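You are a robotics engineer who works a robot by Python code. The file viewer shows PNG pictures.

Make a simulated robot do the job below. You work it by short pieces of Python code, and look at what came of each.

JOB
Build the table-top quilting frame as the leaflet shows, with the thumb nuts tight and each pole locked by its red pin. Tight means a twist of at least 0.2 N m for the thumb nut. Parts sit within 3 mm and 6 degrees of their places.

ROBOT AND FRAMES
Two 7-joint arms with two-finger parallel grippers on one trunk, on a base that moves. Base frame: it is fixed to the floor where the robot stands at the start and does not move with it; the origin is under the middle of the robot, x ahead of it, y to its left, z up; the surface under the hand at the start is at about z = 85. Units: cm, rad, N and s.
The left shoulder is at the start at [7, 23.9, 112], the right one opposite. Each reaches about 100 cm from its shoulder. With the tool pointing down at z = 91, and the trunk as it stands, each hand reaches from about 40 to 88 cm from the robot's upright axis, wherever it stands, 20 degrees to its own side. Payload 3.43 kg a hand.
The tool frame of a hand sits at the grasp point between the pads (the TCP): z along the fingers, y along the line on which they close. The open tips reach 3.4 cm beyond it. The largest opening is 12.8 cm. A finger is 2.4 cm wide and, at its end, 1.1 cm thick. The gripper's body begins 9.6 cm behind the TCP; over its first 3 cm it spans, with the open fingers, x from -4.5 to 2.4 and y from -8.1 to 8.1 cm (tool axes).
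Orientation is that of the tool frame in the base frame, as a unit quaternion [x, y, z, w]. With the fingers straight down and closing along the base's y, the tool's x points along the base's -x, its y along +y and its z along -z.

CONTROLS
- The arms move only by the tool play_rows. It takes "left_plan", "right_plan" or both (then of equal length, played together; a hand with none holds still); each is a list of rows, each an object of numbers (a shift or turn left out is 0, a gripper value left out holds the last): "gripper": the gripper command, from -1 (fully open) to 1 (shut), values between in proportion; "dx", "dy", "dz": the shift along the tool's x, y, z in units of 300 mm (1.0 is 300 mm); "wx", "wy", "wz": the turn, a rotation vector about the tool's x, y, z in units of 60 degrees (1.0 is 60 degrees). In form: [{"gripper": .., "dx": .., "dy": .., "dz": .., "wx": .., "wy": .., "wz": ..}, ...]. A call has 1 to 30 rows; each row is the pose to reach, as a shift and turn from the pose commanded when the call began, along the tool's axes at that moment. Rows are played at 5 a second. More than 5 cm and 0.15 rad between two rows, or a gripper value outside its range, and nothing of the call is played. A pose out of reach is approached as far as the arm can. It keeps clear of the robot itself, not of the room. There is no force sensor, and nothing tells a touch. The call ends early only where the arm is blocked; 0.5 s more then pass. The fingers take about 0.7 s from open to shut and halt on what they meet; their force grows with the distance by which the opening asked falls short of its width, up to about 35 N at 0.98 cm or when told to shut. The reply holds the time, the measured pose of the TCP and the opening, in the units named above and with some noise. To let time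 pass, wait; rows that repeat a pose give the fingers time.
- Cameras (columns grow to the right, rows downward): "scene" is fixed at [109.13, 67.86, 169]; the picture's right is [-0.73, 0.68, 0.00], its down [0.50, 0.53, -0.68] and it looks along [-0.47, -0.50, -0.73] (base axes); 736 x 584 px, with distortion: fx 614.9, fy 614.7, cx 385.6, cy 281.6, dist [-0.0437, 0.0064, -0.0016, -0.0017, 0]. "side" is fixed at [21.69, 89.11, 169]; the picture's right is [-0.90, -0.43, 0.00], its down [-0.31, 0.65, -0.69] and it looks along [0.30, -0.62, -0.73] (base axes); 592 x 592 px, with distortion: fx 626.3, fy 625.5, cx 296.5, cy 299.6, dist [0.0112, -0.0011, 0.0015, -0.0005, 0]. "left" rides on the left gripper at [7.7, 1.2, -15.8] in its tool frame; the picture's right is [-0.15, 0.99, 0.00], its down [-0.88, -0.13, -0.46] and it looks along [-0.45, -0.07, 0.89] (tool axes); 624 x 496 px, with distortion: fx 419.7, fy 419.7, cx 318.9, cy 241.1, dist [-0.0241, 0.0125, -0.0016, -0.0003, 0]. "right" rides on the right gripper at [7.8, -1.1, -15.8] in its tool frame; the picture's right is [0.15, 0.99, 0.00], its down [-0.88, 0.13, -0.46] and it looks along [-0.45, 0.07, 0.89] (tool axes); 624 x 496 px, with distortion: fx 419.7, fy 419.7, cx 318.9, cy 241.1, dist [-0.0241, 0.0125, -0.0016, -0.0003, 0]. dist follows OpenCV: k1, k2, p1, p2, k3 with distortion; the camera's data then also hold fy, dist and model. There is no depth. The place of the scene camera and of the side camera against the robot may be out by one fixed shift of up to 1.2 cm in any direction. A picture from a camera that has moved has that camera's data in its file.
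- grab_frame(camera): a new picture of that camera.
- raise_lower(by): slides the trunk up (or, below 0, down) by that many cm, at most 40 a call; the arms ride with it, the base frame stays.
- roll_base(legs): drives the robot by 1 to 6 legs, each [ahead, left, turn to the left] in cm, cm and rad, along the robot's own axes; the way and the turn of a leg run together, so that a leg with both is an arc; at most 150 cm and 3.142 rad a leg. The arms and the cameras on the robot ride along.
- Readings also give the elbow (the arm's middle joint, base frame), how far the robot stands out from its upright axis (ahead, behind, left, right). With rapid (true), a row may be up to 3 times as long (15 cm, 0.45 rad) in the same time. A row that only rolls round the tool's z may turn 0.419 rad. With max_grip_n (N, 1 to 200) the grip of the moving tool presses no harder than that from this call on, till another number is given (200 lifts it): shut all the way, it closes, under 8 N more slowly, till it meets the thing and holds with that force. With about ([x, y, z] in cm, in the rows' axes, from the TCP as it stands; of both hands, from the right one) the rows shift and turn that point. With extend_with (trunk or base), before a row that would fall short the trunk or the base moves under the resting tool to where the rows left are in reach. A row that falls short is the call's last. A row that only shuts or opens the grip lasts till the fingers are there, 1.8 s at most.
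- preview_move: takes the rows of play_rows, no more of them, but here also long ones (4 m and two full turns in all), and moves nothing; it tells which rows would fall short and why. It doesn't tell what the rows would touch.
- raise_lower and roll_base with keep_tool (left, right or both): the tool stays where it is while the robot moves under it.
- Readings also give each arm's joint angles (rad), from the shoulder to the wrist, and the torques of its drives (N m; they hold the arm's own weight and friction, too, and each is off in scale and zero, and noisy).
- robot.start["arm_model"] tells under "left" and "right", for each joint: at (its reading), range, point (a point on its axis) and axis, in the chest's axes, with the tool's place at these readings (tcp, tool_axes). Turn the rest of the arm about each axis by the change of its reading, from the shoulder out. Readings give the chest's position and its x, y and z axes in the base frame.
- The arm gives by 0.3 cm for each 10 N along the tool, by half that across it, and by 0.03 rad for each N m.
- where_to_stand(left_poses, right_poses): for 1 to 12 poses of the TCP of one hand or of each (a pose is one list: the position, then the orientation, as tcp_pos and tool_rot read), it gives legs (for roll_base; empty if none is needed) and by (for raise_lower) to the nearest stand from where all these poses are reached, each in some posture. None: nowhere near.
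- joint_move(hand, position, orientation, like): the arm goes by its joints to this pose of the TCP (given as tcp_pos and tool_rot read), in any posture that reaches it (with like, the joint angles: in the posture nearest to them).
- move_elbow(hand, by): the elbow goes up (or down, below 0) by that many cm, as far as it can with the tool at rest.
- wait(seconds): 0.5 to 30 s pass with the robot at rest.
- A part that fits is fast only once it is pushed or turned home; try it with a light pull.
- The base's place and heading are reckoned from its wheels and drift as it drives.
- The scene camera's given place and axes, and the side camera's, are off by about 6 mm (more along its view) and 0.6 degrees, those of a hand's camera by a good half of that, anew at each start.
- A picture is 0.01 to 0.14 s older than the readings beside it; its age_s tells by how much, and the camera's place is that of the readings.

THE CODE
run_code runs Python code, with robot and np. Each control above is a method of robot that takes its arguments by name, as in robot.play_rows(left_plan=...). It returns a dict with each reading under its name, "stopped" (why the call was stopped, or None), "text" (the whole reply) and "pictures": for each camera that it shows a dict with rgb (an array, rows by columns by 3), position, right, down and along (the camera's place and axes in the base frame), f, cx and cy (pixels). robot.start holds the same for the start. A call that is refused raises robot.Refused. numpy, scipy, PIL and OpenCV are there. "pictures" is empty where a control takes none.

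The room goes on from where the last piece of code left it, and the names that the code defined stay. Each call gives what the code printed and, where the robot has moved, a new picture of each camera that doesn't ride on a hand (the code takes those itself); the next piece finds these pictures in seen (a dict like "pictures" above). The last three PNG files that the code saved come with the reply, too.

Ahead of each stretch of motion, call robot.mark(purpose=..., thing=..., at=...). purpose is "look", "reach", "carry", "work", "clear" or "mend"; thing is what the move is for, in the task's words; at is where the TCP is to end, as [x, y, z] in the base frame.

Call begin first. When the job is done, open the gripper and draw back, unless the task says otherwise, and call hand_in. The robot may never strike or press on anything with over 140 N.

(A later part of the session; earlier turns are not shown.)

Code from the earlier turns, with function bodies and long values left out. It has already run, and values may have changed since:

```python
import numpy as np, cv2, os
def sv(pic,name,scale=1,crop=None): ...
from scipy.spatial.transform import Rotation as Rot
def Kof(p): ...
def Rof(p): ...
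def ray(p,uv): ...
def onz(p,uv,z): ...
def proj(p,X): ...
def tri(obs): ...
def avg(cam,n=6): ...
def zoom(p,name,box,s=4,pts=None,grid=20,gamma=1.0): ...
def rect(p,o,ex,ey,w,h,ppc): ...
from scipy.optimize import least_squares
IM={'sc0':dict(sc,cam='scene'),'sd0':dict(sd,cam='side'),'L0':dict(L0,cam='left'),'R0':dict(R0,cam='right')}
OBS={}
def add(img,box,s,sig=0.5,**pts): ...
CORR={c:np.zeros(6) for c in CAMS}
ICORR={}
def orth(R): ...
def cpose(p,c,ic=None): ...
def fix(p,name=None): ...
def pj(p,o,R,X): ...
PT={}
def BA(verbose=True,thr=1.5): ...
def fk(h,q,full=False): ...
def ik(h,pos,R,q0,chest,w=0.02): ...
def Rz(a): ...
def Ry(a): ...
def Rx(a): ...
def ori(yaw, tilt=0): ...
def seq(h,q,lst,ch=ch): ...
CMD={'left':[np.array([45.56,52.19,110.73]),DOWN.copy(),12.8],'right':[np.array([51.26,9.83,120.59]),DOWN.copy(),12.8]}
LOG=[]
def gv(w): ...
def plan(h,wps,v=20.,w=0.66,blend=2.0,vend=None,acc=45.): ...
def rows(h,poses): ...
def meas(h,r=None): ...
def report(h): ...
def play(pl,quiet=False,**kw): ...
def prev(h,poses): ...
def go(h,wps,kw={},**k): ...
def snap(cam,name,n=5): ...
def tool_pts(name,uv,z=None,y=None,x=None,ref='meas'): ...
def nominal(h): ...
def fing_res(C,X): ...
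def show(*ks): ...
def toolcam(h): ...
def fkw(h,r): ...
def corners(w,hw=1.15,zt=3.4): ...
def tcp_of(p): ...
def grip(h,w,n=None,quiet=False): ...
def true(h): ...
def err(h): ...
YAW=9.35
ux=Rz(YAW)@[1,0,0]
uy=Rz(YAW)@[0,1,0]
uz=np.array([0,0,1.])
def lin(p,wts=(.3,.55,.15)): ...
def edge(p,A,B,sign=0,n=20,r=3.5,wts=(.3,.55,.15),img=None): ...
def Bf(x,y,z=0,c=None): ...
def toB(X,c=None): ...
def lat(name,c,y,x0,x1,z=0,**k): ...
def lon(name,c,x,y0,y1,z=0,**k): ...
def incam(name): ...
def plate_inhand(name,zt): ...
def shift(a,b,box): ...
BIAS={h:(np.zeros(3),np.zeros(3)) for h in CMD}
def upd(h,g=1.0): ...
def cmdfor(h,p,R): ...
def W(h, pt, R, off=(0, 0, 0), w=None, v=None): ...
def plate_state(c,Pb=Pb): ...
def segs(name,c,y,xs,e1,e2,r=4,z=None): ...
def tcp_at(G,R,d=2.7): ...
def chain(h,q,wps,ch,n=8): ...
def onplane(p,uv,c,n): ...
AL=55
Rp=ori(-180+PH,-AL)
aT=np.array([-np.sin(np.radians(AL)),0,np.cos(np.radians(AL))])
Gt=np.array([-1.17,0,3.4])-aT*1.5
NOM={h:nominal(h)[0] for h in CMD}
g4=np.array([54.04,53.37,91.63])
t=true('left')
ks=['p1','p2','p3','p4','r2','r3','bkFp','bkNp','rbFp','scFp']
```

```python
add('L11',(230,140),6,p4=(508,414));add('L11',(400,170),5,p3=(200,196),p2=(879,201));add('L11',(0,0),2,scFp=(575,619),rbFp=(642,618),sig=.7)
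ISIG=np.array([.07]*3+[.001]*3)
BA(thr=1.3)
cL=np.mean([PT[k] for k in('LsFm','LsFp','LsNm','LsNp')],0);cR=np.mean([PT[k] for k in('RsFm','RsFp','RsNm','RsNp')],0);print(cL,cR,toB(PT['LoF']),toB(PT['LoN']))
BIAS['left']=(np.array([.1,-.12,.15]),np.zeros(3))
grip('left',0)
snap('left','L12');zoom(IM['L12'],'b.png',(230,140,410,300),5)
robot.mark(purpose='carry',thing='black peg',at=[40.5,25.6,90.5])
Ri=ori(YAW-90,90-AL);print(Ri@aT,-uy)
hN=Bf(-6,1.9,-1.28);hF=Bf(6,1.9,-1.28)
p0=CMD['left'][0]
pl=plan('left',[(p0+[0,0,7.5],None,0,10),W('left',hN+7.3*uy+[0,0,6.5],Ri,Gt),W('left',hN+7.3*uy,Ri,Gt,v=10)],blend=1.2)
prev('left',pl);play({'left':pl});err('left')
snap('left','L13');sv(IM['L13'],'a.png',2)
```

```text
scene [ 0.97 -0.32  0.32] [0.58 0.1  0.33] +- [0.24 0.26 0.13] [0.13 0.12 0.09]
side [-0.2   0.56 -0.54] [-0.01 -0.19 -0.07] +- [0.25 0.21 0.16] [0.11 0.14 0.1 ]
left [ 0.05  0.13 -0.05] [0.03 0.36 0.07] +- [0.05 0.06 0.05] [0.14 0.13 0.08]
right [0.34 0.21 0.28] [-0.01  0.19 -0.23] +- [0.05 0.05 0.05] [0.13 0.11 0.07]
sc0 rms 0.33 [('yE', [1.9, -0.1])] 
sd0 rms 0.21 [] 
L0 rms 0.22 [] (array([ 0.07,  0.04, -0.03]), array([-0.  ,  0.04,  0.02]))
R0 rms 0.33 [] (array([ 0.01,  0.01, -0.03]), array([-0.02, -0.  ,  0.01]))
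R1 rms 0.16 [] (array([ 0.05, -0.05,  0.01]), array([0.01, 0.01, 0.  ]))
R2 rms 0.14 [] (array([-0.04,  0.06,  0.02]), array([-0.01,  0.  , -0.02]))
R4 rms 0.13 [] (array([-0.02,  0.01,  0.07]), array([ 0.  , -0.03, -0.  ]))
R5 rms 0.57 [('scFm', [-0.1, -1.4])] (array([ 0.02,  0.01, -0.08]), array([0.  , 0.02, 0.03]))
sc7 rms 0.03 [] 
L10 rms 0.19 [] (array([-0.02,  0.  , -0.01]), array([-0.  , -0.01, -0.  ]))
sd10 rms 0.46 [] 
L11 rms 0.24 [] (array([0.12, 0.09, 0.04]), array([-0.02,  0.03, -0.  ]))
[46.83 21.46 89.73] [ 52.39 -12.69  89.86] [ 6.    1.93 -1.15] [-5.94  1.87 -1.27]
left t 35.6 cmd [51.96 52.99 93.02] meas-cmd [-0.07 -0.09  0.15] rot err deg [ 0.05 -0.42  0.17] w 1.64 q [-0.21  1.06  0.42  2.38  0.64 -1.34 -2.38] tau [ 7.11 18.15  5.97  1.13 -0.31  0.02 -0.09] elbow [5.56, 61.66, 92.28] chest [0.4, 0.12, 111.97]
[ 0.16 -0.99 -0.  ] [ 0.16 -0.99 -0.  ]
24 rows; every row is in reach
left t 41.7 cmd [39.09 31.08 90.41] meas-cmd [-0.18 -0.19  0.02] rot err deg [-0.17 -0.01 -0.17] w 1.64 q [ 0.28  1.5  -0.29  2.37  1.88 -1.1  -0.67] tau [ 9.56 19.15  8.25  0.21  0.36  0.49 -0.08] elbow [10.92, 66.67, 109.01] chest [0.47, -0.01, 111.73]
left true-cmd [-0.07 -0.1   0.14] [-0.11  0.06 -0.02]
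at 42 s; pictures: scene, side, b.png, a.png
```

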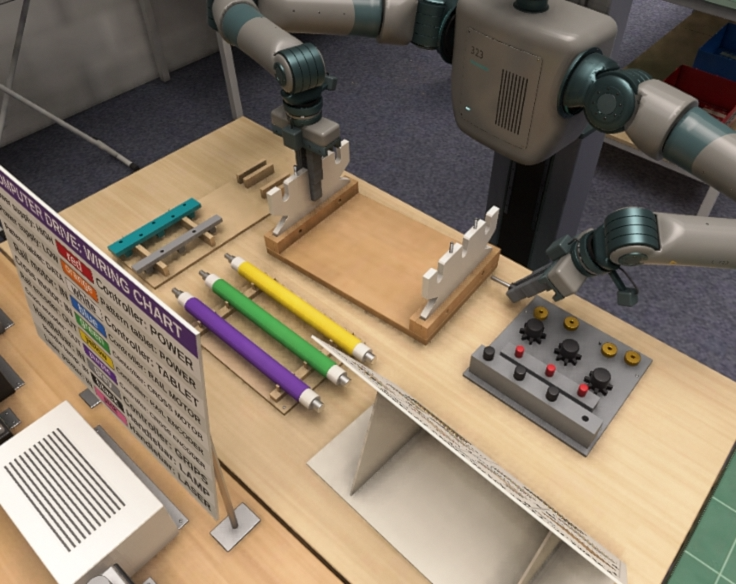

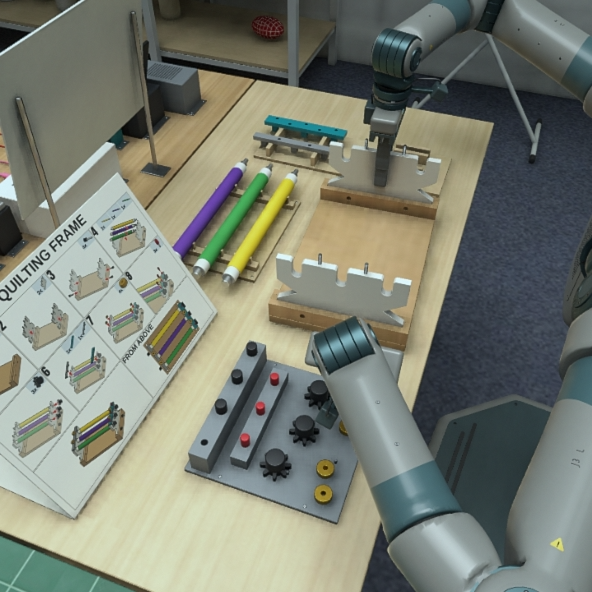

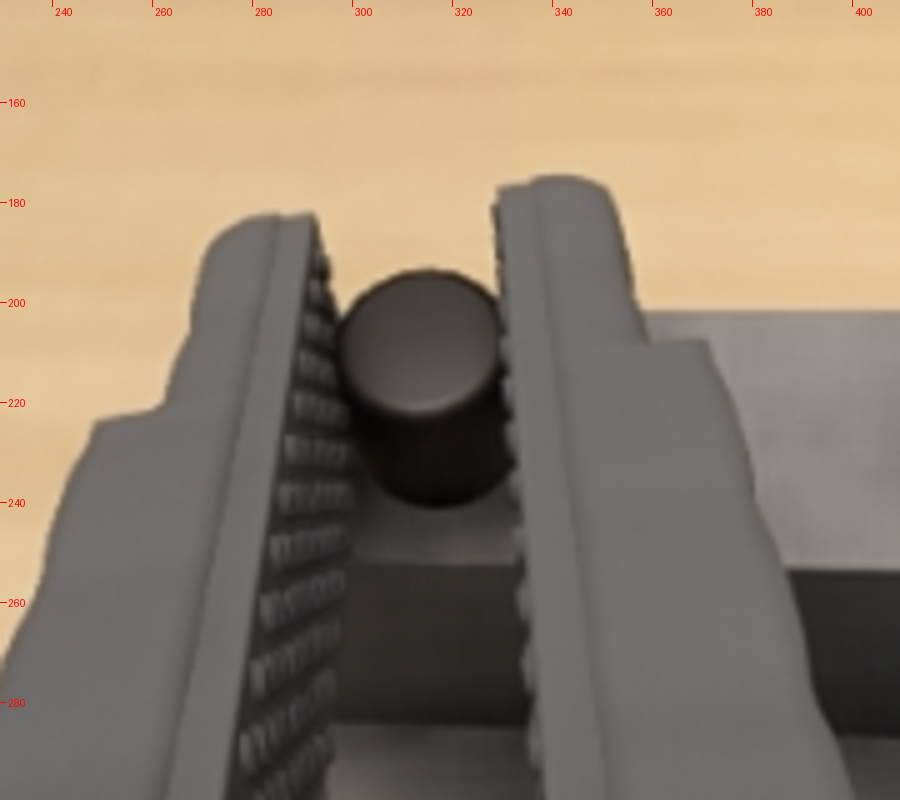

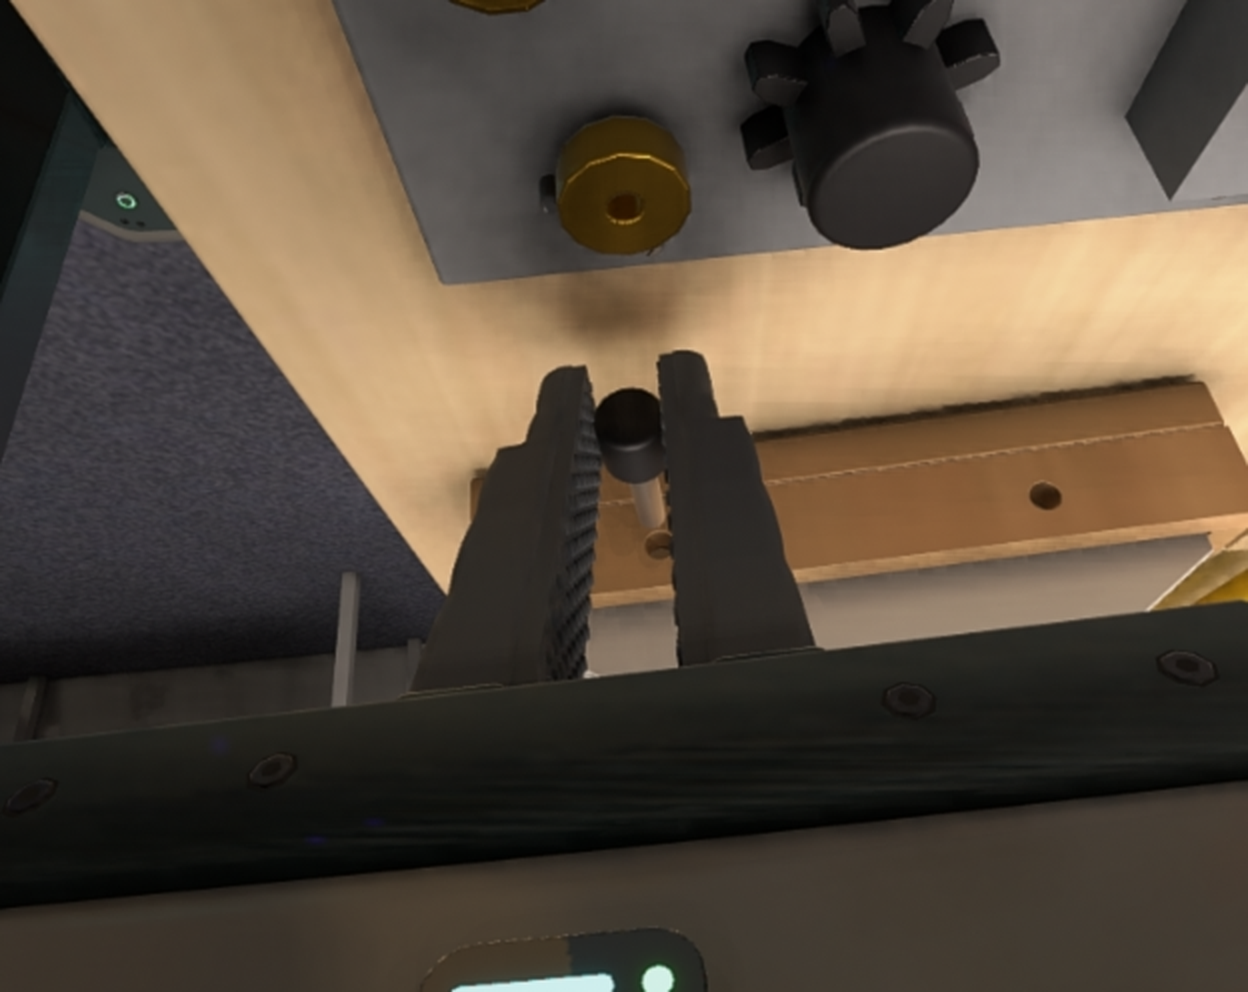

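```python
snap('scene','sc13')
zoom(IM['L13'],'a.png',(285,185,355,295),9,gamma=.7,grid=10,pts=np.r_[proj(fix('L13'),[hN]),proj(toolcam('left'),[Gt+aT*s for s in(0,5.5)])])
zoom(IM['L13'],'b.png',(490,180,624,300),7,pts=proj(fix('L13'),[hF]))
t=tcp_of(IM['L13'])
zoom(IM['sc13'],'c.png',(470,255,540,315),12,grid=10,pts=proj(fix('sc13'),[hN]+[t[0]+t[1]@(Gt+aT*s) for s in(0,1.8,5.5)]))
```

```text
at 42 s; pictures: a.png, b.png, c.png
```

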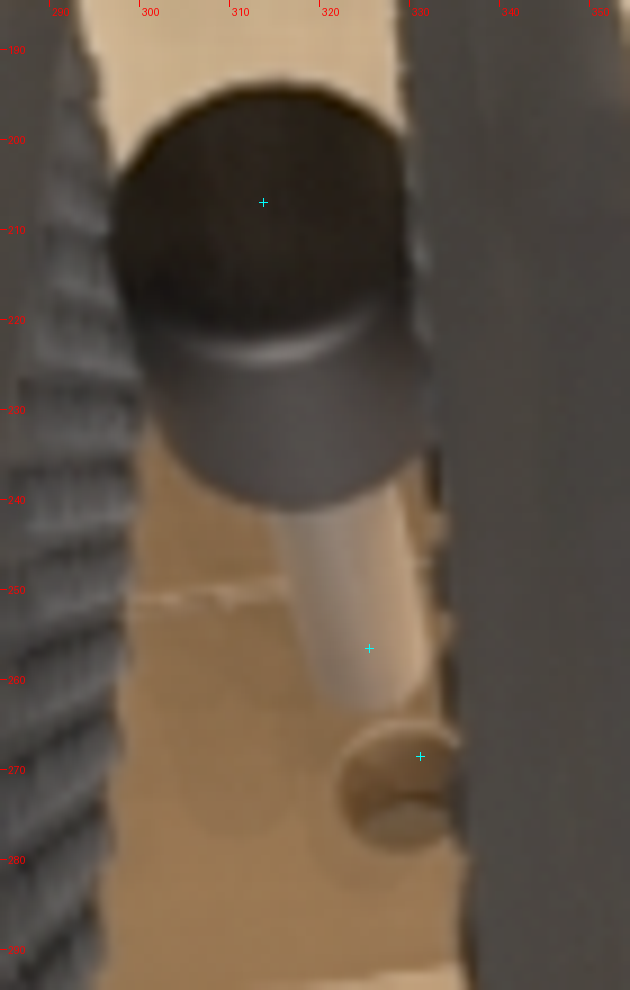

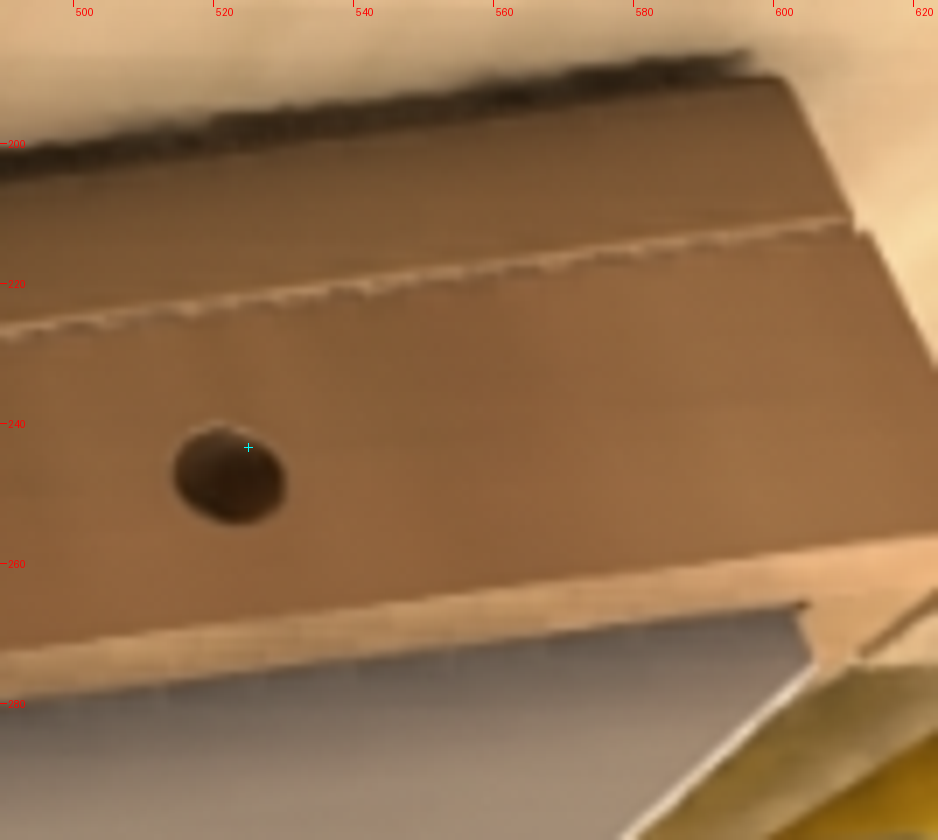

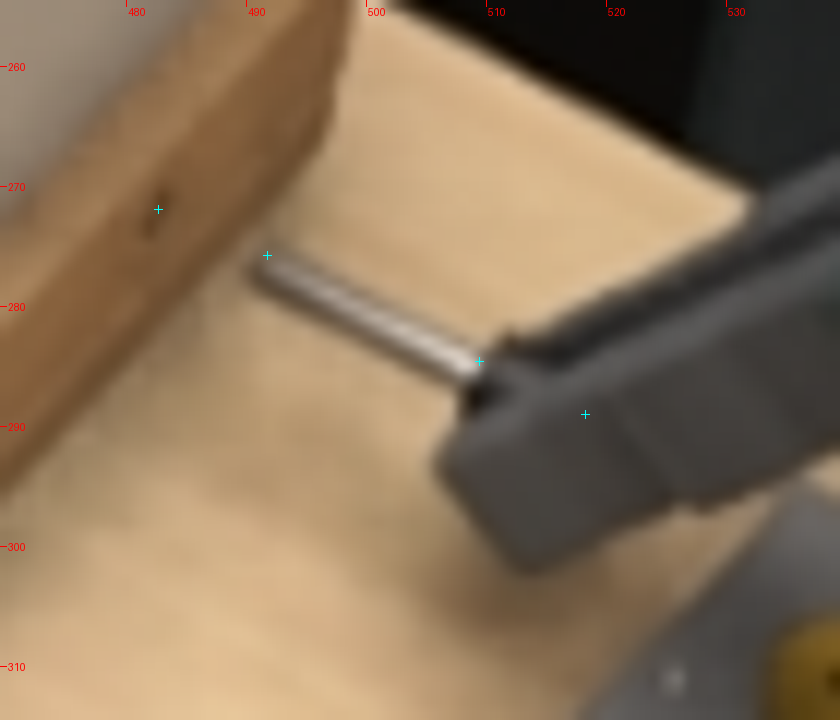

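```python
add('L13',(285,185),9,LoN=(403,785));add('L13',(490,180),7,LoF=(230,476))
add('L13',(0,0),2,n1=(624,206),k1=(893,185),trNm=(443,283),rbNm=(1170,197),sig=.8)
BA(thr=1.3);show('LoN','LoF','LsNm','LsFm')
def tpose(name):   # fitted tool pose of a hand picture
    p=fix(name);c=toolcam(p['cam']);R=Rof(p).T@Rof(c);return p['position']-R@c['position'],R
t=tpose('L11');ht=(PT['p4']-t[0])@t[1];print('head top at pick',ht,'axis',t[1].T@[0,0,-1])
c=toolcam('left')
def at_depth(c,uv,X):
    d=ray(c,uv)[0];return c['position']+d*((X-c['position'])@d)
Hd=at_depth(c,(313.7,208.6),ht);Tp=at_depth(c,(325.3,258),Hd+aT*5.6);print(Hd,Tp,(Tp-Hd)/np.linalg.norm(Tp-Hd))
t=tpose('L13');print('fit-cmd',t[0]-CMD['left'][0],np.degrees(Rot.from_matrix(t[1]@CMD['left'][1].T).as_rotvec()))
hole=at_depth(fix('L13'),OBS['LoN']['L13'][:2],PT['LoN'])
print('tip vs hole',toB(t[0]+t[1]@Tp,hole),'head',toB(t[0]+t[1]@Hd,hole))
```

```text
scene [ 0.93 -0.33  0.42] [0.62 0.14 0.24] +- [0.24 0.25 0.12] [0.13 0.12 0.09]
side [-0.23  0.38 -0.46] [-0.08 -0.13 -0.14] +- [0.25 0.2  0.16] [0.11 0.13 0.1 ]
left [ 0.07  0.14 -0.11] [0.07 0.32 0.05] +- [0.05 0.05 0.04] [0.14 0.11 0.08]
right [0.32 0.24 0.26] [ 0.07  0.25 -0.22] +- [0.05 0.05 0.05] [0.12 0.11 0.07]
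sc0 rms 0.34 [('yE', [1.9, -0.1])] 
sd0 rms 0.22 [] 
L0 rms 0.24 [] (array([ 0.02,  0.05, -0.04]), array([0.01, 0.02, 0.  ]))
R0 rms 0.34 [] (array([-0.01,  0.02, -0.04]), array([-0.02, -0.01,  0.  ]))
R1 rms 0.16 [] (array([ 0.04, -0.05,  0.01]), array([0.01, 0.01, 0.  ]))
R2 rms 0.14 [] (array([-0.02,  0.05,  0.01]), array([-0.  ,  0.01, -0.02]))
R4 rms 0.13 [] (array([-0.01,  0.01,  0.05]), array([ 0.  , -0.02,  0.  ]))
R5 rms 0.58 [('scFm', [-0.2, -1.3])] (array([ 0.03,  0.01, -0.1 ]), array([0.  , 0.03, 0.03]))
sc7 rms 0.03 [] 
L10 rms 0.20 [] (array([ 0.  ,  0.03, -0.03]), array([-0.01, -0.  , -0.  ]))
sd10 rms 0.48 [] 
L11 rms 0.22 [] (array([0.14, 0.1 , 0.02]), array([-0.02,  0.03, -0.  ]))
L13 rms 0.45 [] (array([ 0.08, -0.11, -0.05]), array([0.02, 0.02, 0.02]))
LoN [40.58 22.28 88.5 ]
LoF [52.39 24.27 88.58]
LsNm [35.96 19.07 89.79]
LsFm [57.78 22.67 89.87]
head top at pick [-0.01  0.02  2.49] axis [-0.82  0.    0.57]
[-0.   -0.01  2.49] [-4.56 -0.03  5.72] [-0.82 -0.    0.58]
fit-cmd [0.02 0.   0.07] [-0.09  0.03 -0.01]
tip vs hole [-0.05  1.9  -0.08] head [-0.03  7.48 -0.06]
at 42 s; pictures: none, as the robot has not moved
```

```python
def rel(h,steps,**k):
    """steps: offsets in the frame's axes from the commanded pose, optional speed"""
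    p0=CMD[h][0];A=np.array([ux,uy,uz])
    return go(h,[(p0+np.array(s[:3],float)@A,None,None,s[3] if len(s)>3 else 3) for s in steps],blend=0,**k)
def gray(p):return cv2.cvtColor(p['rgb'],cv2.COLOR_RGB2GRAY).astype(np.float32)
def track(new,ref,X,n,half=9,m=9):
    pn,pr=fix(new),fix(ref);c=proj(pn,X)
    if not(half+m<c[0]<pn['rgb'].shape[1]-half-m and half+m<c[1]<pn['rgb'].shape[0]-half-m):return None
    k=4;g=np.arange(-half*k,half*k+1)/k;U,V=np.meshgrid(c[0]+g,c[1]+g)
    w=proj(pr,onplane(pn,np.c_[U.ravel(),V.ravel()],X,np.array(n,float))).reshape(len(g),len(g),2).astype(np.float32)
    T=cv2.remap(gray(pr),w[...,0],w[...,1],cv2.INTER_CUBIC)
    g2=np.arange(-(half+m)*k,(half+m)*k+1)/k;U,V=np.meshgrid(c[0]+g2,c[1]+g2)
    B=cv2.remap(gray(pn),U.astype(np.float32),V.astype(np.float32),cv2.INTER_CUBIC)
    s=cv2.matchTemplate(B,T,cv2.TM_CCOEFF_NORMED);_,v,_,l=cv2.minMaxLoc(s)
    if min(l)<1 or max(l)>s.shape[0]-2:return None
    dx=(s[l[1],l[0]-1]-s[l[1],l[0]+1])/(2*(s[l[1],l[0]-1]-2*v+s[l[1],l[0]+1]));dy=(s[l[1]-1,l[0]]-s[l[1]+1,l[0]])/(2*(s[l[1]-1,l[0]]-2*v+s[l[1]+1,l[0]]))
    return c+(np.array(l)+[dx,dy])/k-m,v
def reloc(new,ref,pts,vmin=.85,verbose=True,**k):
    ICORR.pop(new,None);Xs=[];U=[]
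    for X,n in pts:
        r=track(new,ref,X,n,**k)
        if r is not None and r[1]>vmin:Xs.append(X);U.append(r[0])
    Xs=np.array(Xs);U=np.array(U);p=IM[new]
    def f(x):
        o,R=cpose(p,CORR[p['cam']],x);r=(pj(p,o,R,Xs)-U)/.3;return np.r_[x/np.array([.12]*3+[.0012]*3),(r/(1+(r/2)**2)**.25).ravel()]
    x=least_squares(f,np.zeros(6),x_scale=[.1]*3+[.001]*3).x;ICORR[new]=x
    if verbose:print('reloc',new,len(Xs),'pts; corr',x[:3],np.degrees(x[3:]),'res',np.round(proj(fix(new),Xs)-U,1).tolist())
def seenat(name,k): return at_depth(fix(name),OBS[k][name][:2],PT[k])
rel('left',[(.05,-.8,.08),(.05,-1.6,.08)])
snap('left','L14')
fp=[(seenat('L13','LoF'),uy),(seenat('L13','trNm'),uz),(seenat('L13','n1'),uz),(onplane(fix('L13'),(601,191),Bf(0,1.95,0),uy),uy),(onplane(fix('L13'),(604,266),Bf(0,.6,0),uy),uy)]
reloc('L14','L13',fp)
t=tpose('L14');print('tip vs hole',toB(t[0]+t[1]@Tp,hole),'head',toB(t[0]+t[1]@Hd,hole))
zoom(IM['L14'],'a.png',(285,185,355,295),9,gamma=.7,grid=10,pts=np.r_[proj(fix('L14'),[hole]),proj(toolcam('left'),[Hd,Tp])])
```

```text
left t 43.0 cmd [39.4  29.51 90.49] meas-cmd [-0.14 -0.18  0.12] rot err deg [-0.17 -0.01 -0.17] w 1.64 q [ 0.35  1.41 -0.3   2.39  1.82 -1.19 -0.58] tau [10.75 18.4   9.25  0.88  0.32  0.53 -0.13] elbow [12.43, 66.16, 105.28] chest [0.47, -0.01, 111.73]
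reloc L14 3 pts; corr [ 0.15  0.   -0.16] [ 0.    0.06 -0.03] res [[0.2, -0.1], [0.0, 0.1], [-0.1, -0.0]]
tip vs hole [-0.05  0.34  0.01] head [-0.03  5.92  0.04]
at 43 s; pictures: scene, side, a.png
```

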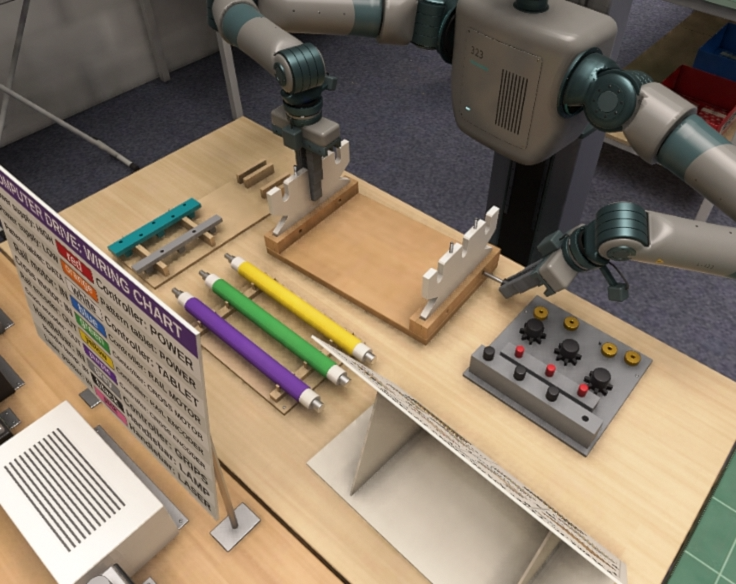

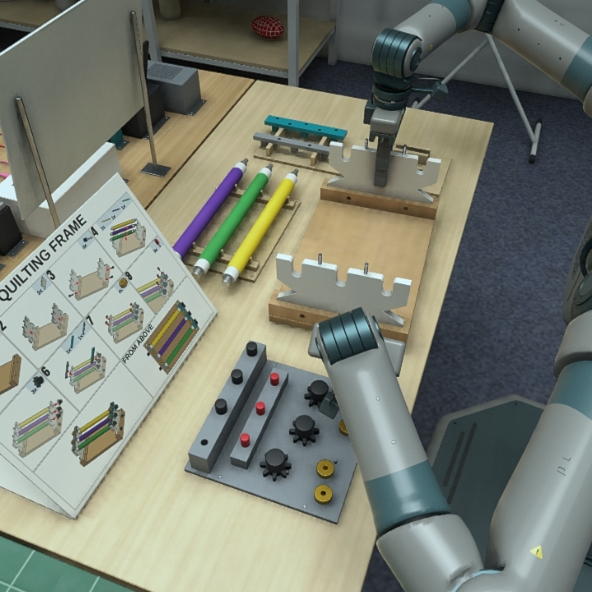

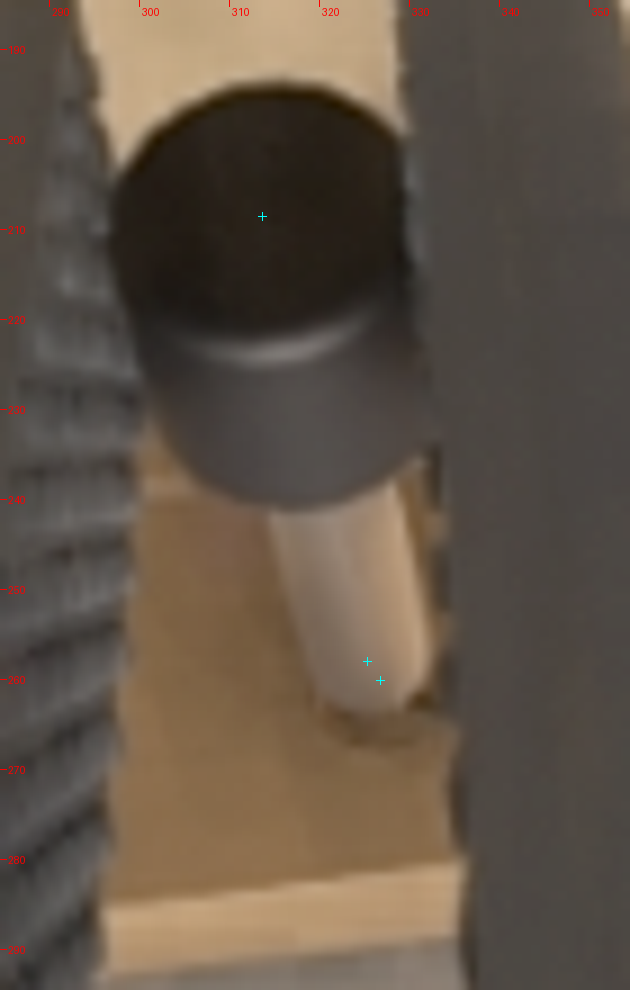

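```python
def pegstate(h,name,ref,fp,hole,verbose=False):
    snap(h,name,3);reloc(name,ref,fp,verbose=verbose);t=tpose(name)
    a=toB(t[0]+t[1]@Tp,hole);print(name,'tip',a,'fit-cmd',toB(t[0]-CMD[h][0],np.zeros(3)),'rot',np.degrees(Rot.from_matrix(t[1]@CMD[h][1].T).as_rotvec()));return a
fp=fp[:3]+[(seenat('L13','k1'),uz)]
y=0.34
for st,(dx,dy) in enumerate([(.06,-.94),(0,-1.25),(0,-1.3)]):
    rel('left',[(dx,-.25,0,2.5),(dx,dy,0,2.5)]);y+=dy
    a=pegstate('left','L15','L13',fp,hole,True);print('expected',round(y,2),'peg in hand',shift('L13','L15',(300,190,328,225)))
    if a[1]-y>.15:break
snap('scene','sc15');print('base moved?',shift('sc0','sc15',(405,322,432,346)))
zoom(IM['L15'],'a.png',(270,170,370,300),7,gamma=.7,grid=10);zoom(IM['sc15'],'c.png',(460,245,530,305),10,grid=10)
```

```text
left t 43.8 cmd [39.61 28.59 90.49] meas-cmd [-0.18 -0.07  0.11] rot err deg [-0.03  0.16 -0.21] w 1.64 q [ 0.4   1.35 -0.33  2.4   1.8  -1.24 -0.54] tau [12.31 16.98  8.35  0.52 -0.08  0.81  0.06] elbow [13.87, 65.45, 103.94] chest [0.47, -0.01, 111.73]
reloc L15 3 pts; corr [ 0.11 -0.19 -0.12] [0.01 0.02 0.02] res [[0.0, 0.1], [0.1, -0.1], [-0.0, -0.0]]
L15 tip [ 0.04 -0.54  0.05] fit-cmd [0.03 0.09 0.13] rot [ 0.03  0.18 -0.25]
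expected -0.6 peg in hand (array([0., 0.]), 0.998)
left t 44.8 cmd [39.81 27.35 90.49] meas-cmd [-0.19 -0.19  0.24] rot err deg [ 0.33  0.14 -0.37] w 1.64 q [ 0.46  1.3  -0.35  2.41  1.76 -1.29 -0.47] tau [13.72 14.33  9.61  0.6   0.24  1.41  0.1 ] elbow [15.39, 65.2, 102.09] chest [0.48, -0.0, 111.73]
reloc L15 2 pts; corr [ 0.04 -0.19 -0.04] [ 0.03  0.02 -0.05] res [[0.1, -0.2], [-0.0, 0.1]]
L15 tip [ 0.05 -1.76  0.03] fit-cmd [0.02 0.11 0.16] rot [ 0.38  0.13 -0.18]
expected -1.85 peg in hand (array([ 0.75, -1.25]), 0.891)
left t 45.7 cmd [40.02 26.07 90.49] meas-cmd [-0.28 -0.31  0.28] rot err deg [ 0.09 -0.04 -0.07] w 1.64 q [ 0.5   1.25 -0.38  2.43  1.73 -1.31 -0.42] tau [12.34 14.78  8.2   1.34  0.34  0.91 -0.05] elbow [16.74, 64.26, 100.43] chest [0.5, -0.02, 111.74]
reloc L15 2 pts; corr [ 0.13 -0.14 -0.05] [ 0.03  0.05 -0.07] res [[0.1, -0.3], [-0.0, 0.1]]
L15 tip [ 0.02 -3.17  0.05] fit-cmd [-0.01  0.01  0.14] rot [ 0.15  0.08 -0.12]
expected -3.15 peg in hand (array([ 0.88, -1.38]), 0.814)
base moved? (array([ 0.  , -0.12]), 0.988)
at 46 s; pictures: scene, side, a.png, c.png
```

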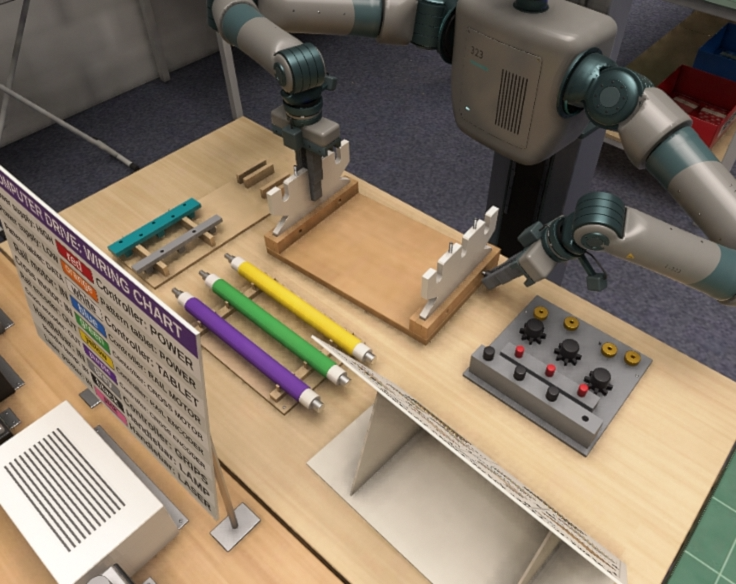

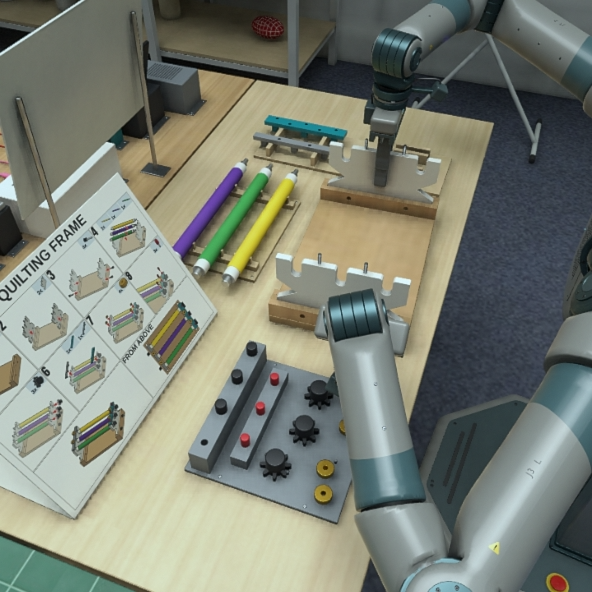

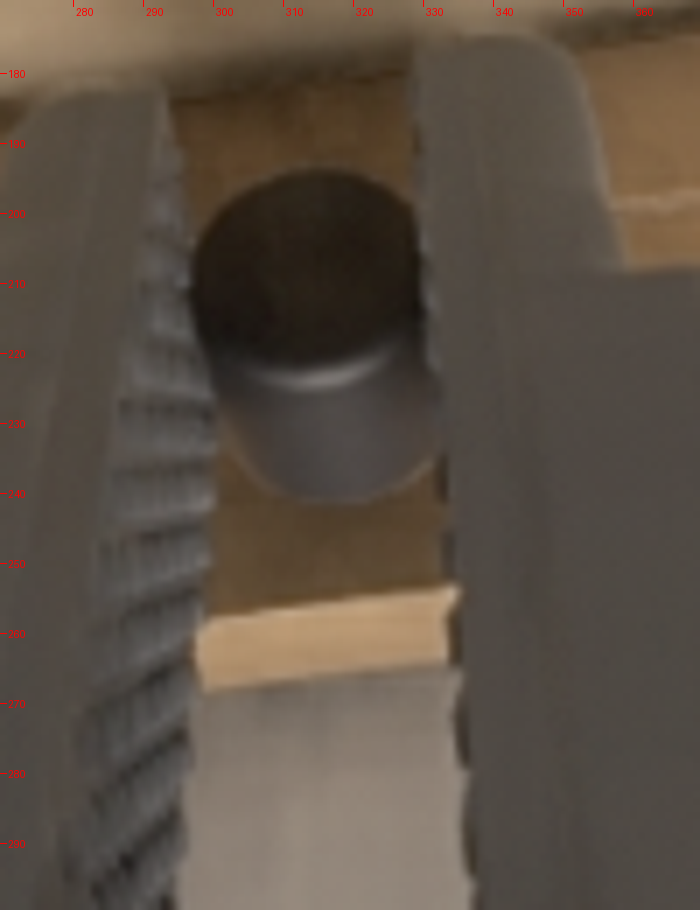

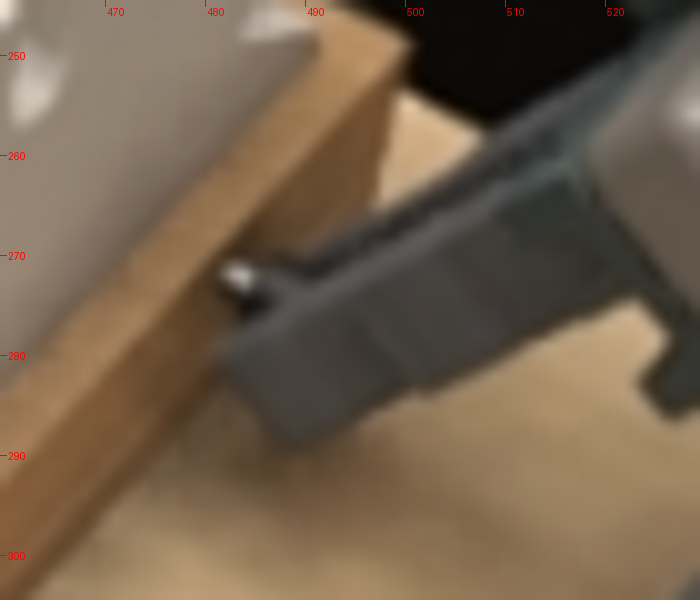

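```python
robot.mark(purpose='work',thing='black peg',at=[40.2,25.2,90.5])
rel('left',[(0,-.88,0,1.5)])
a=pegstate('left','L16','L13',fp,hole,True);print(shift('L15','L16',(300,190,328,225)))
snap('scene','sc16');print('base moved?',shift('sc0','sc16',(405,322,432,346)),shift('sc0','sc16',(484,240,504,256)))
zoom(IM['L16'],'a.png',(270,170,370,300),7,gamma=.7,grid=10);zoom(IM['sc16'],'c.png',(450,235,520,305),10,grid=10)
report('right')
```

```text
left t 46.7 cmd [40.17 25.2  90.49] meas-cmd [-0.25  0.03  0.1 ] rot err deg [0.15 0.09 0.07] w 1.64 q [ 0.53  1.22 -0.4   2.44  1.72 -1.34 -0.39] tau [14.19 11.63  7.64  1.08  0.39  2.   -0.05] elbow [18.08, 63.59, 99.59] chest [0.48, 0.04, 111.73]
reloc L16 2 pts; corr [ 0.16 -0.21 -0.13] [ 0.03  0.04 -0.04] res [[0.1, -0.1], [-0.0, 0.1]]
L16 tip [ 0.02 -3.87  0.03] fit-cmd [-0.02  0.19  0.14] rot [0.26 0.2  0.03]
(array([ 0.  , -0.12]), 0.98)
base moved? (array([ 0.  , -0.12]), 0.987) (array([0.25, 0.25]), 0.879)
right t 46.7 cmd [ 52.08 -12.41  96.09] meas-cmd [-0.02 -0.22  0.14] rot err deg [-0.25 -0.   -0.15] w 1.17 q [ 1.76  0.6  -1.58  2.02 -1.4   1.59 -1.88] tau [25.1  -3.55 10.31 -1.05  0.7  -0.92  0.02] elbow [43.53, -45.23, 118.77] chest [0.48, 0.04, 111.73]
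at 47 s; pictures: scene, side, a.png, c.png
```

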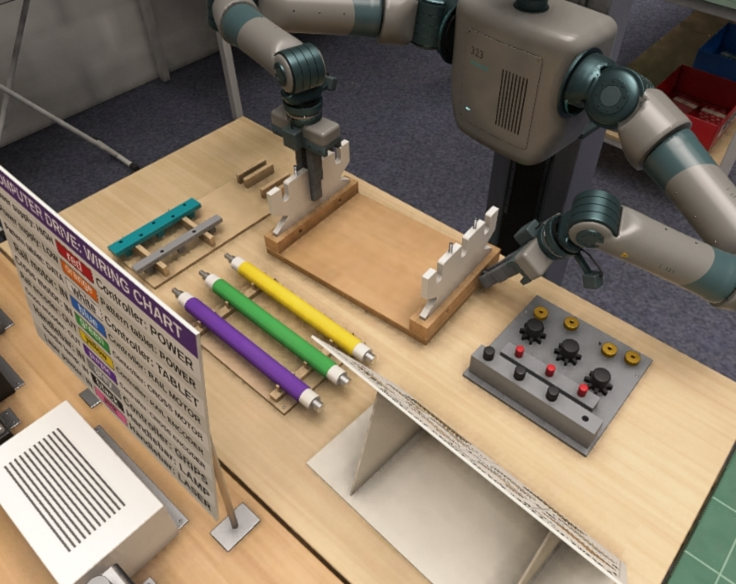

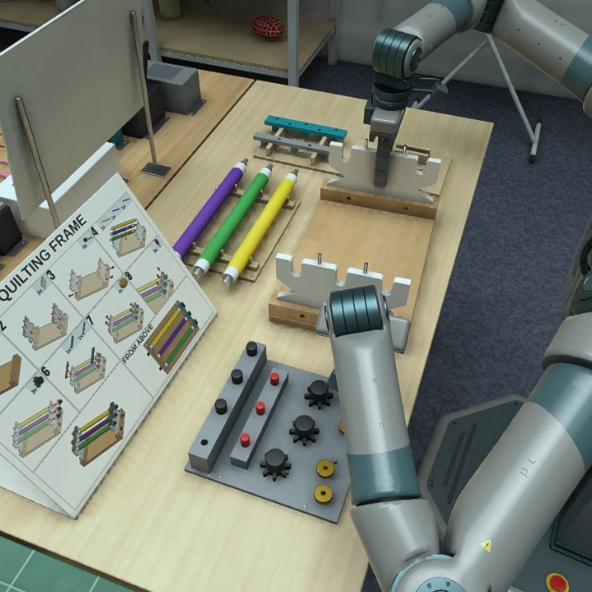

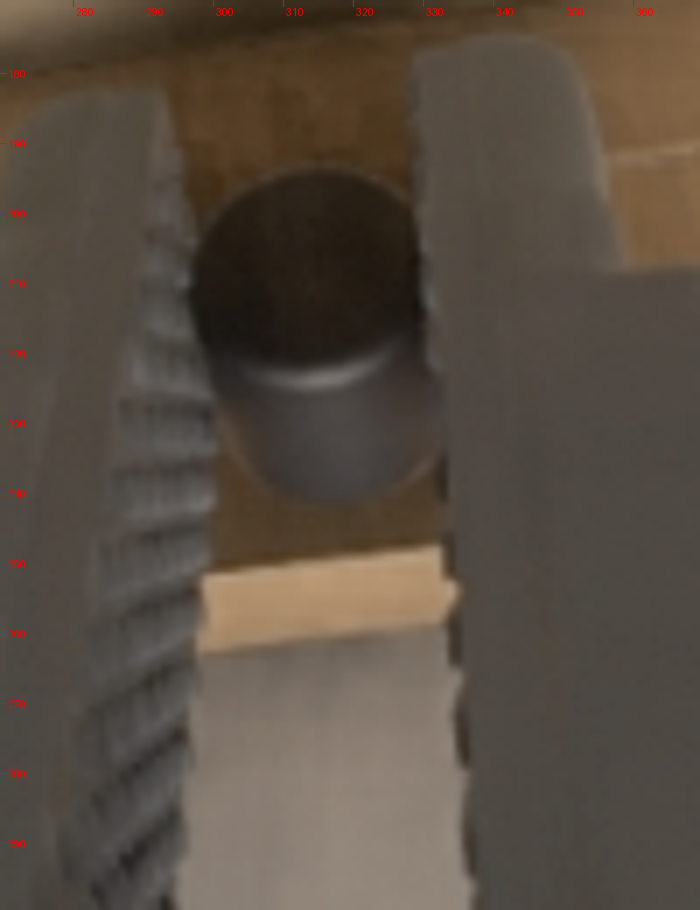

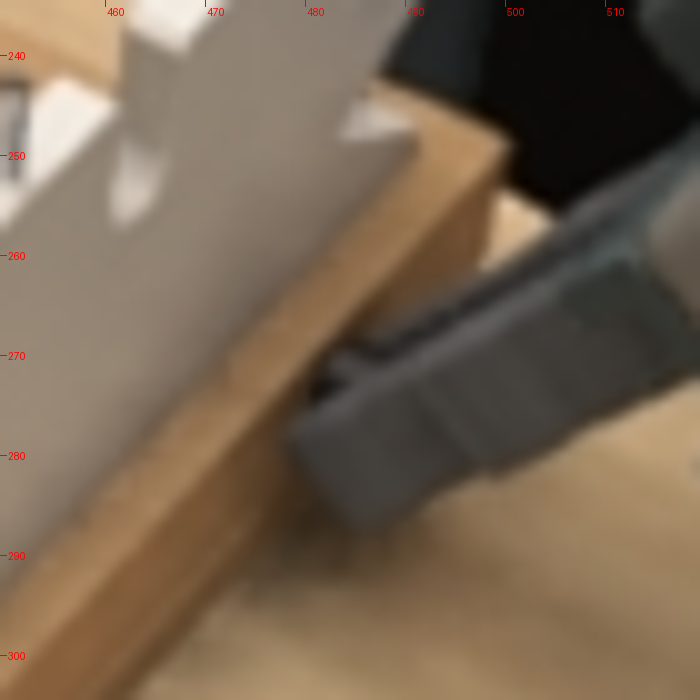

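```python
rel('left',[(0,.36,0,1.5)])
a=pegstate('left','L17','L13',fp,hole,True);print(shift('L16','L17',(300,190,328,225)),shift('L16','L17',(380,200,600,270)))
```

```text
left t 47.5 cmd [40.11 25.56 90.49] meas-cmd [-0.23 -0.25  0.16] rot err deg [-0.11  0.18 -0.39] w 1.64 q [ 0.52  1.23 -0.39  2.43  1.72 -1.33 -0.41] tau [12.89 15.23  8.51 -0.39 -0.48  0.81 -0.04] elbow [17.15, 63.86, 99.72] chest [0.47, -0.04, 111.73]
reloc L17 2 pts; corr [ 0.12 -0.11 -0.1 ] [ 0.02  0.03 -0.03] res [[0.1, -0.1], [-0.0, 0.0]]
L17 tip [ 0.04 -3.76  0.03] fit-cmd [ 0.04 -0.05  0.11] rot [-0.02  0.26 -0.29]
(array([0., 0.]), 0.996) (array([0.12, 0.88]), 0.992)
at 48 s; pictures: scene, side
```

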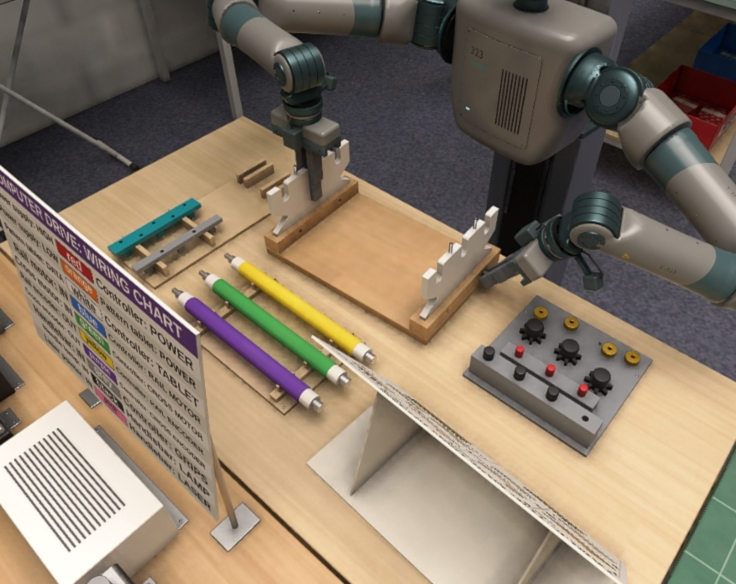

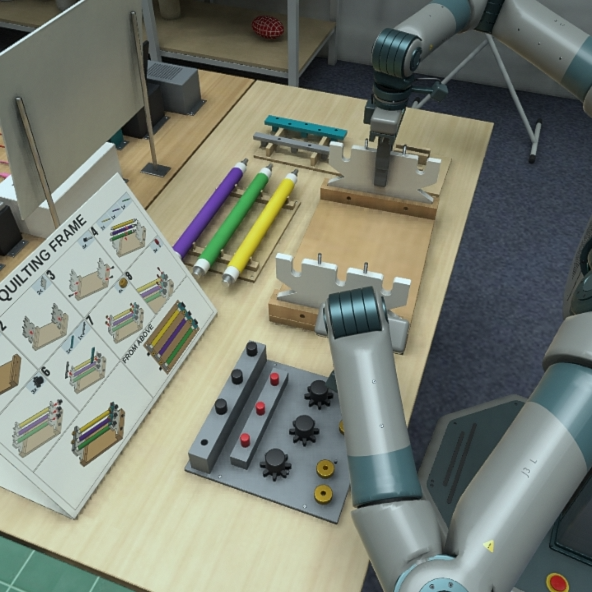

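```python
rel('left',[(0,.25,0,1.5)])
a=pegstate('left','L18','L13',fp,hole,True);print(shift('L16','L18',(300,190,328,225)),shift('L16','L18',(380,200,600,270)))
```

```text
left t 48.1 cmd [40.07 25.81 90.49] meas-cmd [-0.19 -0.12  0.12] rot err deg [-0.02  0.   -0.16] w 1.64 q [ 0.5   1.24 -0.38  2.43  1.73 -1.32 -0.42] tau [12.65 14.76  8.53  0.1   0.03  0.6  -0.1 ] elbow [16.98, 64.1, 99.91] chest [0.47, -0.03, 111.73]
reloc L18 2 pts; corr [ 0.22 -0.04 -0.02] [ 0.01  0.04 -0.03] res [[0.1, -0.1], [0.0, 0.1]]
L18 tip [ 0.04 -3.43  0.02] fit-cmd [0.01 0.03 0.1 ] rot [ 0.07  0.03 -0.12]
(array([0., 0.]), 0.992) (array([0.75, 3.62]), 0.978)
at 48 s; pictures: scene, side
```

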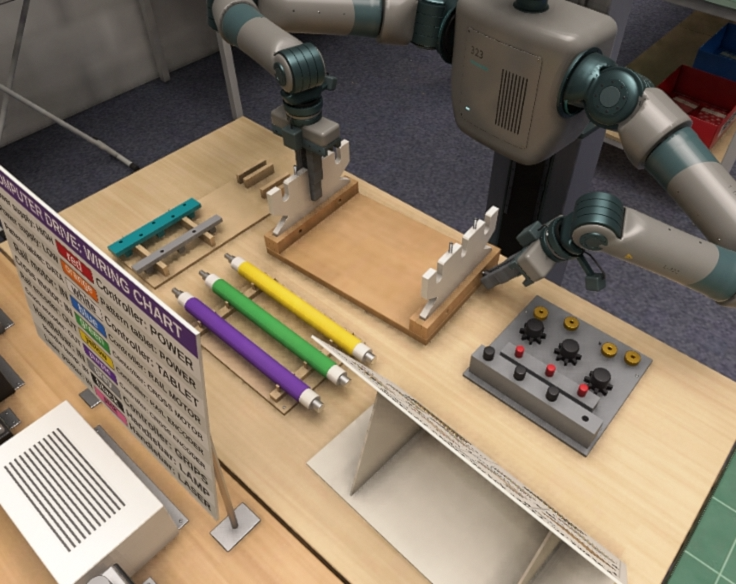

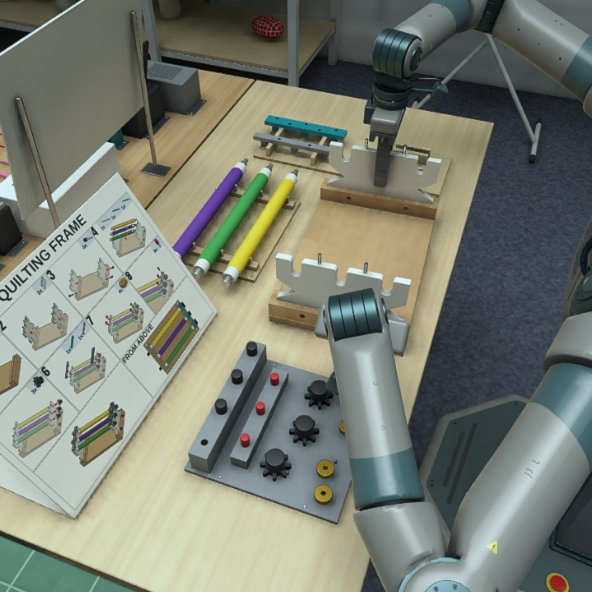

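```python
rel('left',[(0,-.95,0,1.5)])
a=pegstate('left','L19','L13',fp,hole,True);print(shift('L16','L19',(300,190,328,225)),shift('L16','L19',(380,200,600,270)))
snap('scene','sc19');print('base moved?',shift('sc0','sc19',(405,322,432,346)),shift('sc16','sc19',(484,240,504,256)))
zoom(IM['L19'],'a.png',(270,170,370,300),7,gamma=.7,grid=10);zoom(IM['sc19'],'c.png',(450,235,520,305),10,grid=10)
report('right')
```

```text
left t 49.3 cmd [40.22 24.87 90.49] meas-cmd [-0.13  0.39  0.21] rot err deg [ 0.49  0.38 -0.19] w 1.64 q [ 0.55  1.21 -0.41  2.44  1.71 -1.35 -0.38] tau [15.13  9.48  8.93  2.05  0.65  3.52  0.02] elbow [18.01, 63.54, 99.5] chest [0.36, 0.1, 111.89]
reloc L19 2 pts; corr [ 0.11 -0.17 -0.08] [ 0.04  0.05 -0.08] res [[0.1, -0.3], [-0.1, 0.2]]
L19 tip [ 0.04 -3.85  0.  ] fit-cmd [0.02 0.53 0.16] rot [ 0.64  0.36 -0.07]
(array([ 0.12, -0.12]), 0.995) (array([0.  , 0.25]), 0.989)
base moved? (array([ 0.  , -0.12]), 0.987) (array([0., 0.]), 0.997)
right t 49.3 cmd [ 52.08 -12.41  96.09] meas-cmd [-0.03 -0.19  0.15] rot err deg [-0.6   0.09 -0.15] w 1.17 q [ 1.76  0.6  -1.58  2.02 -1.4   1.6  -1.88] tau [25.68 -3.98 11.06 -0.98  0.81 -1.26  0.04] elbow [43.62, -45.33, 118.68] chest [0.36, 0.1, 111.89]
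at 49 s; pictures: scene, side, a.png, c.png
```

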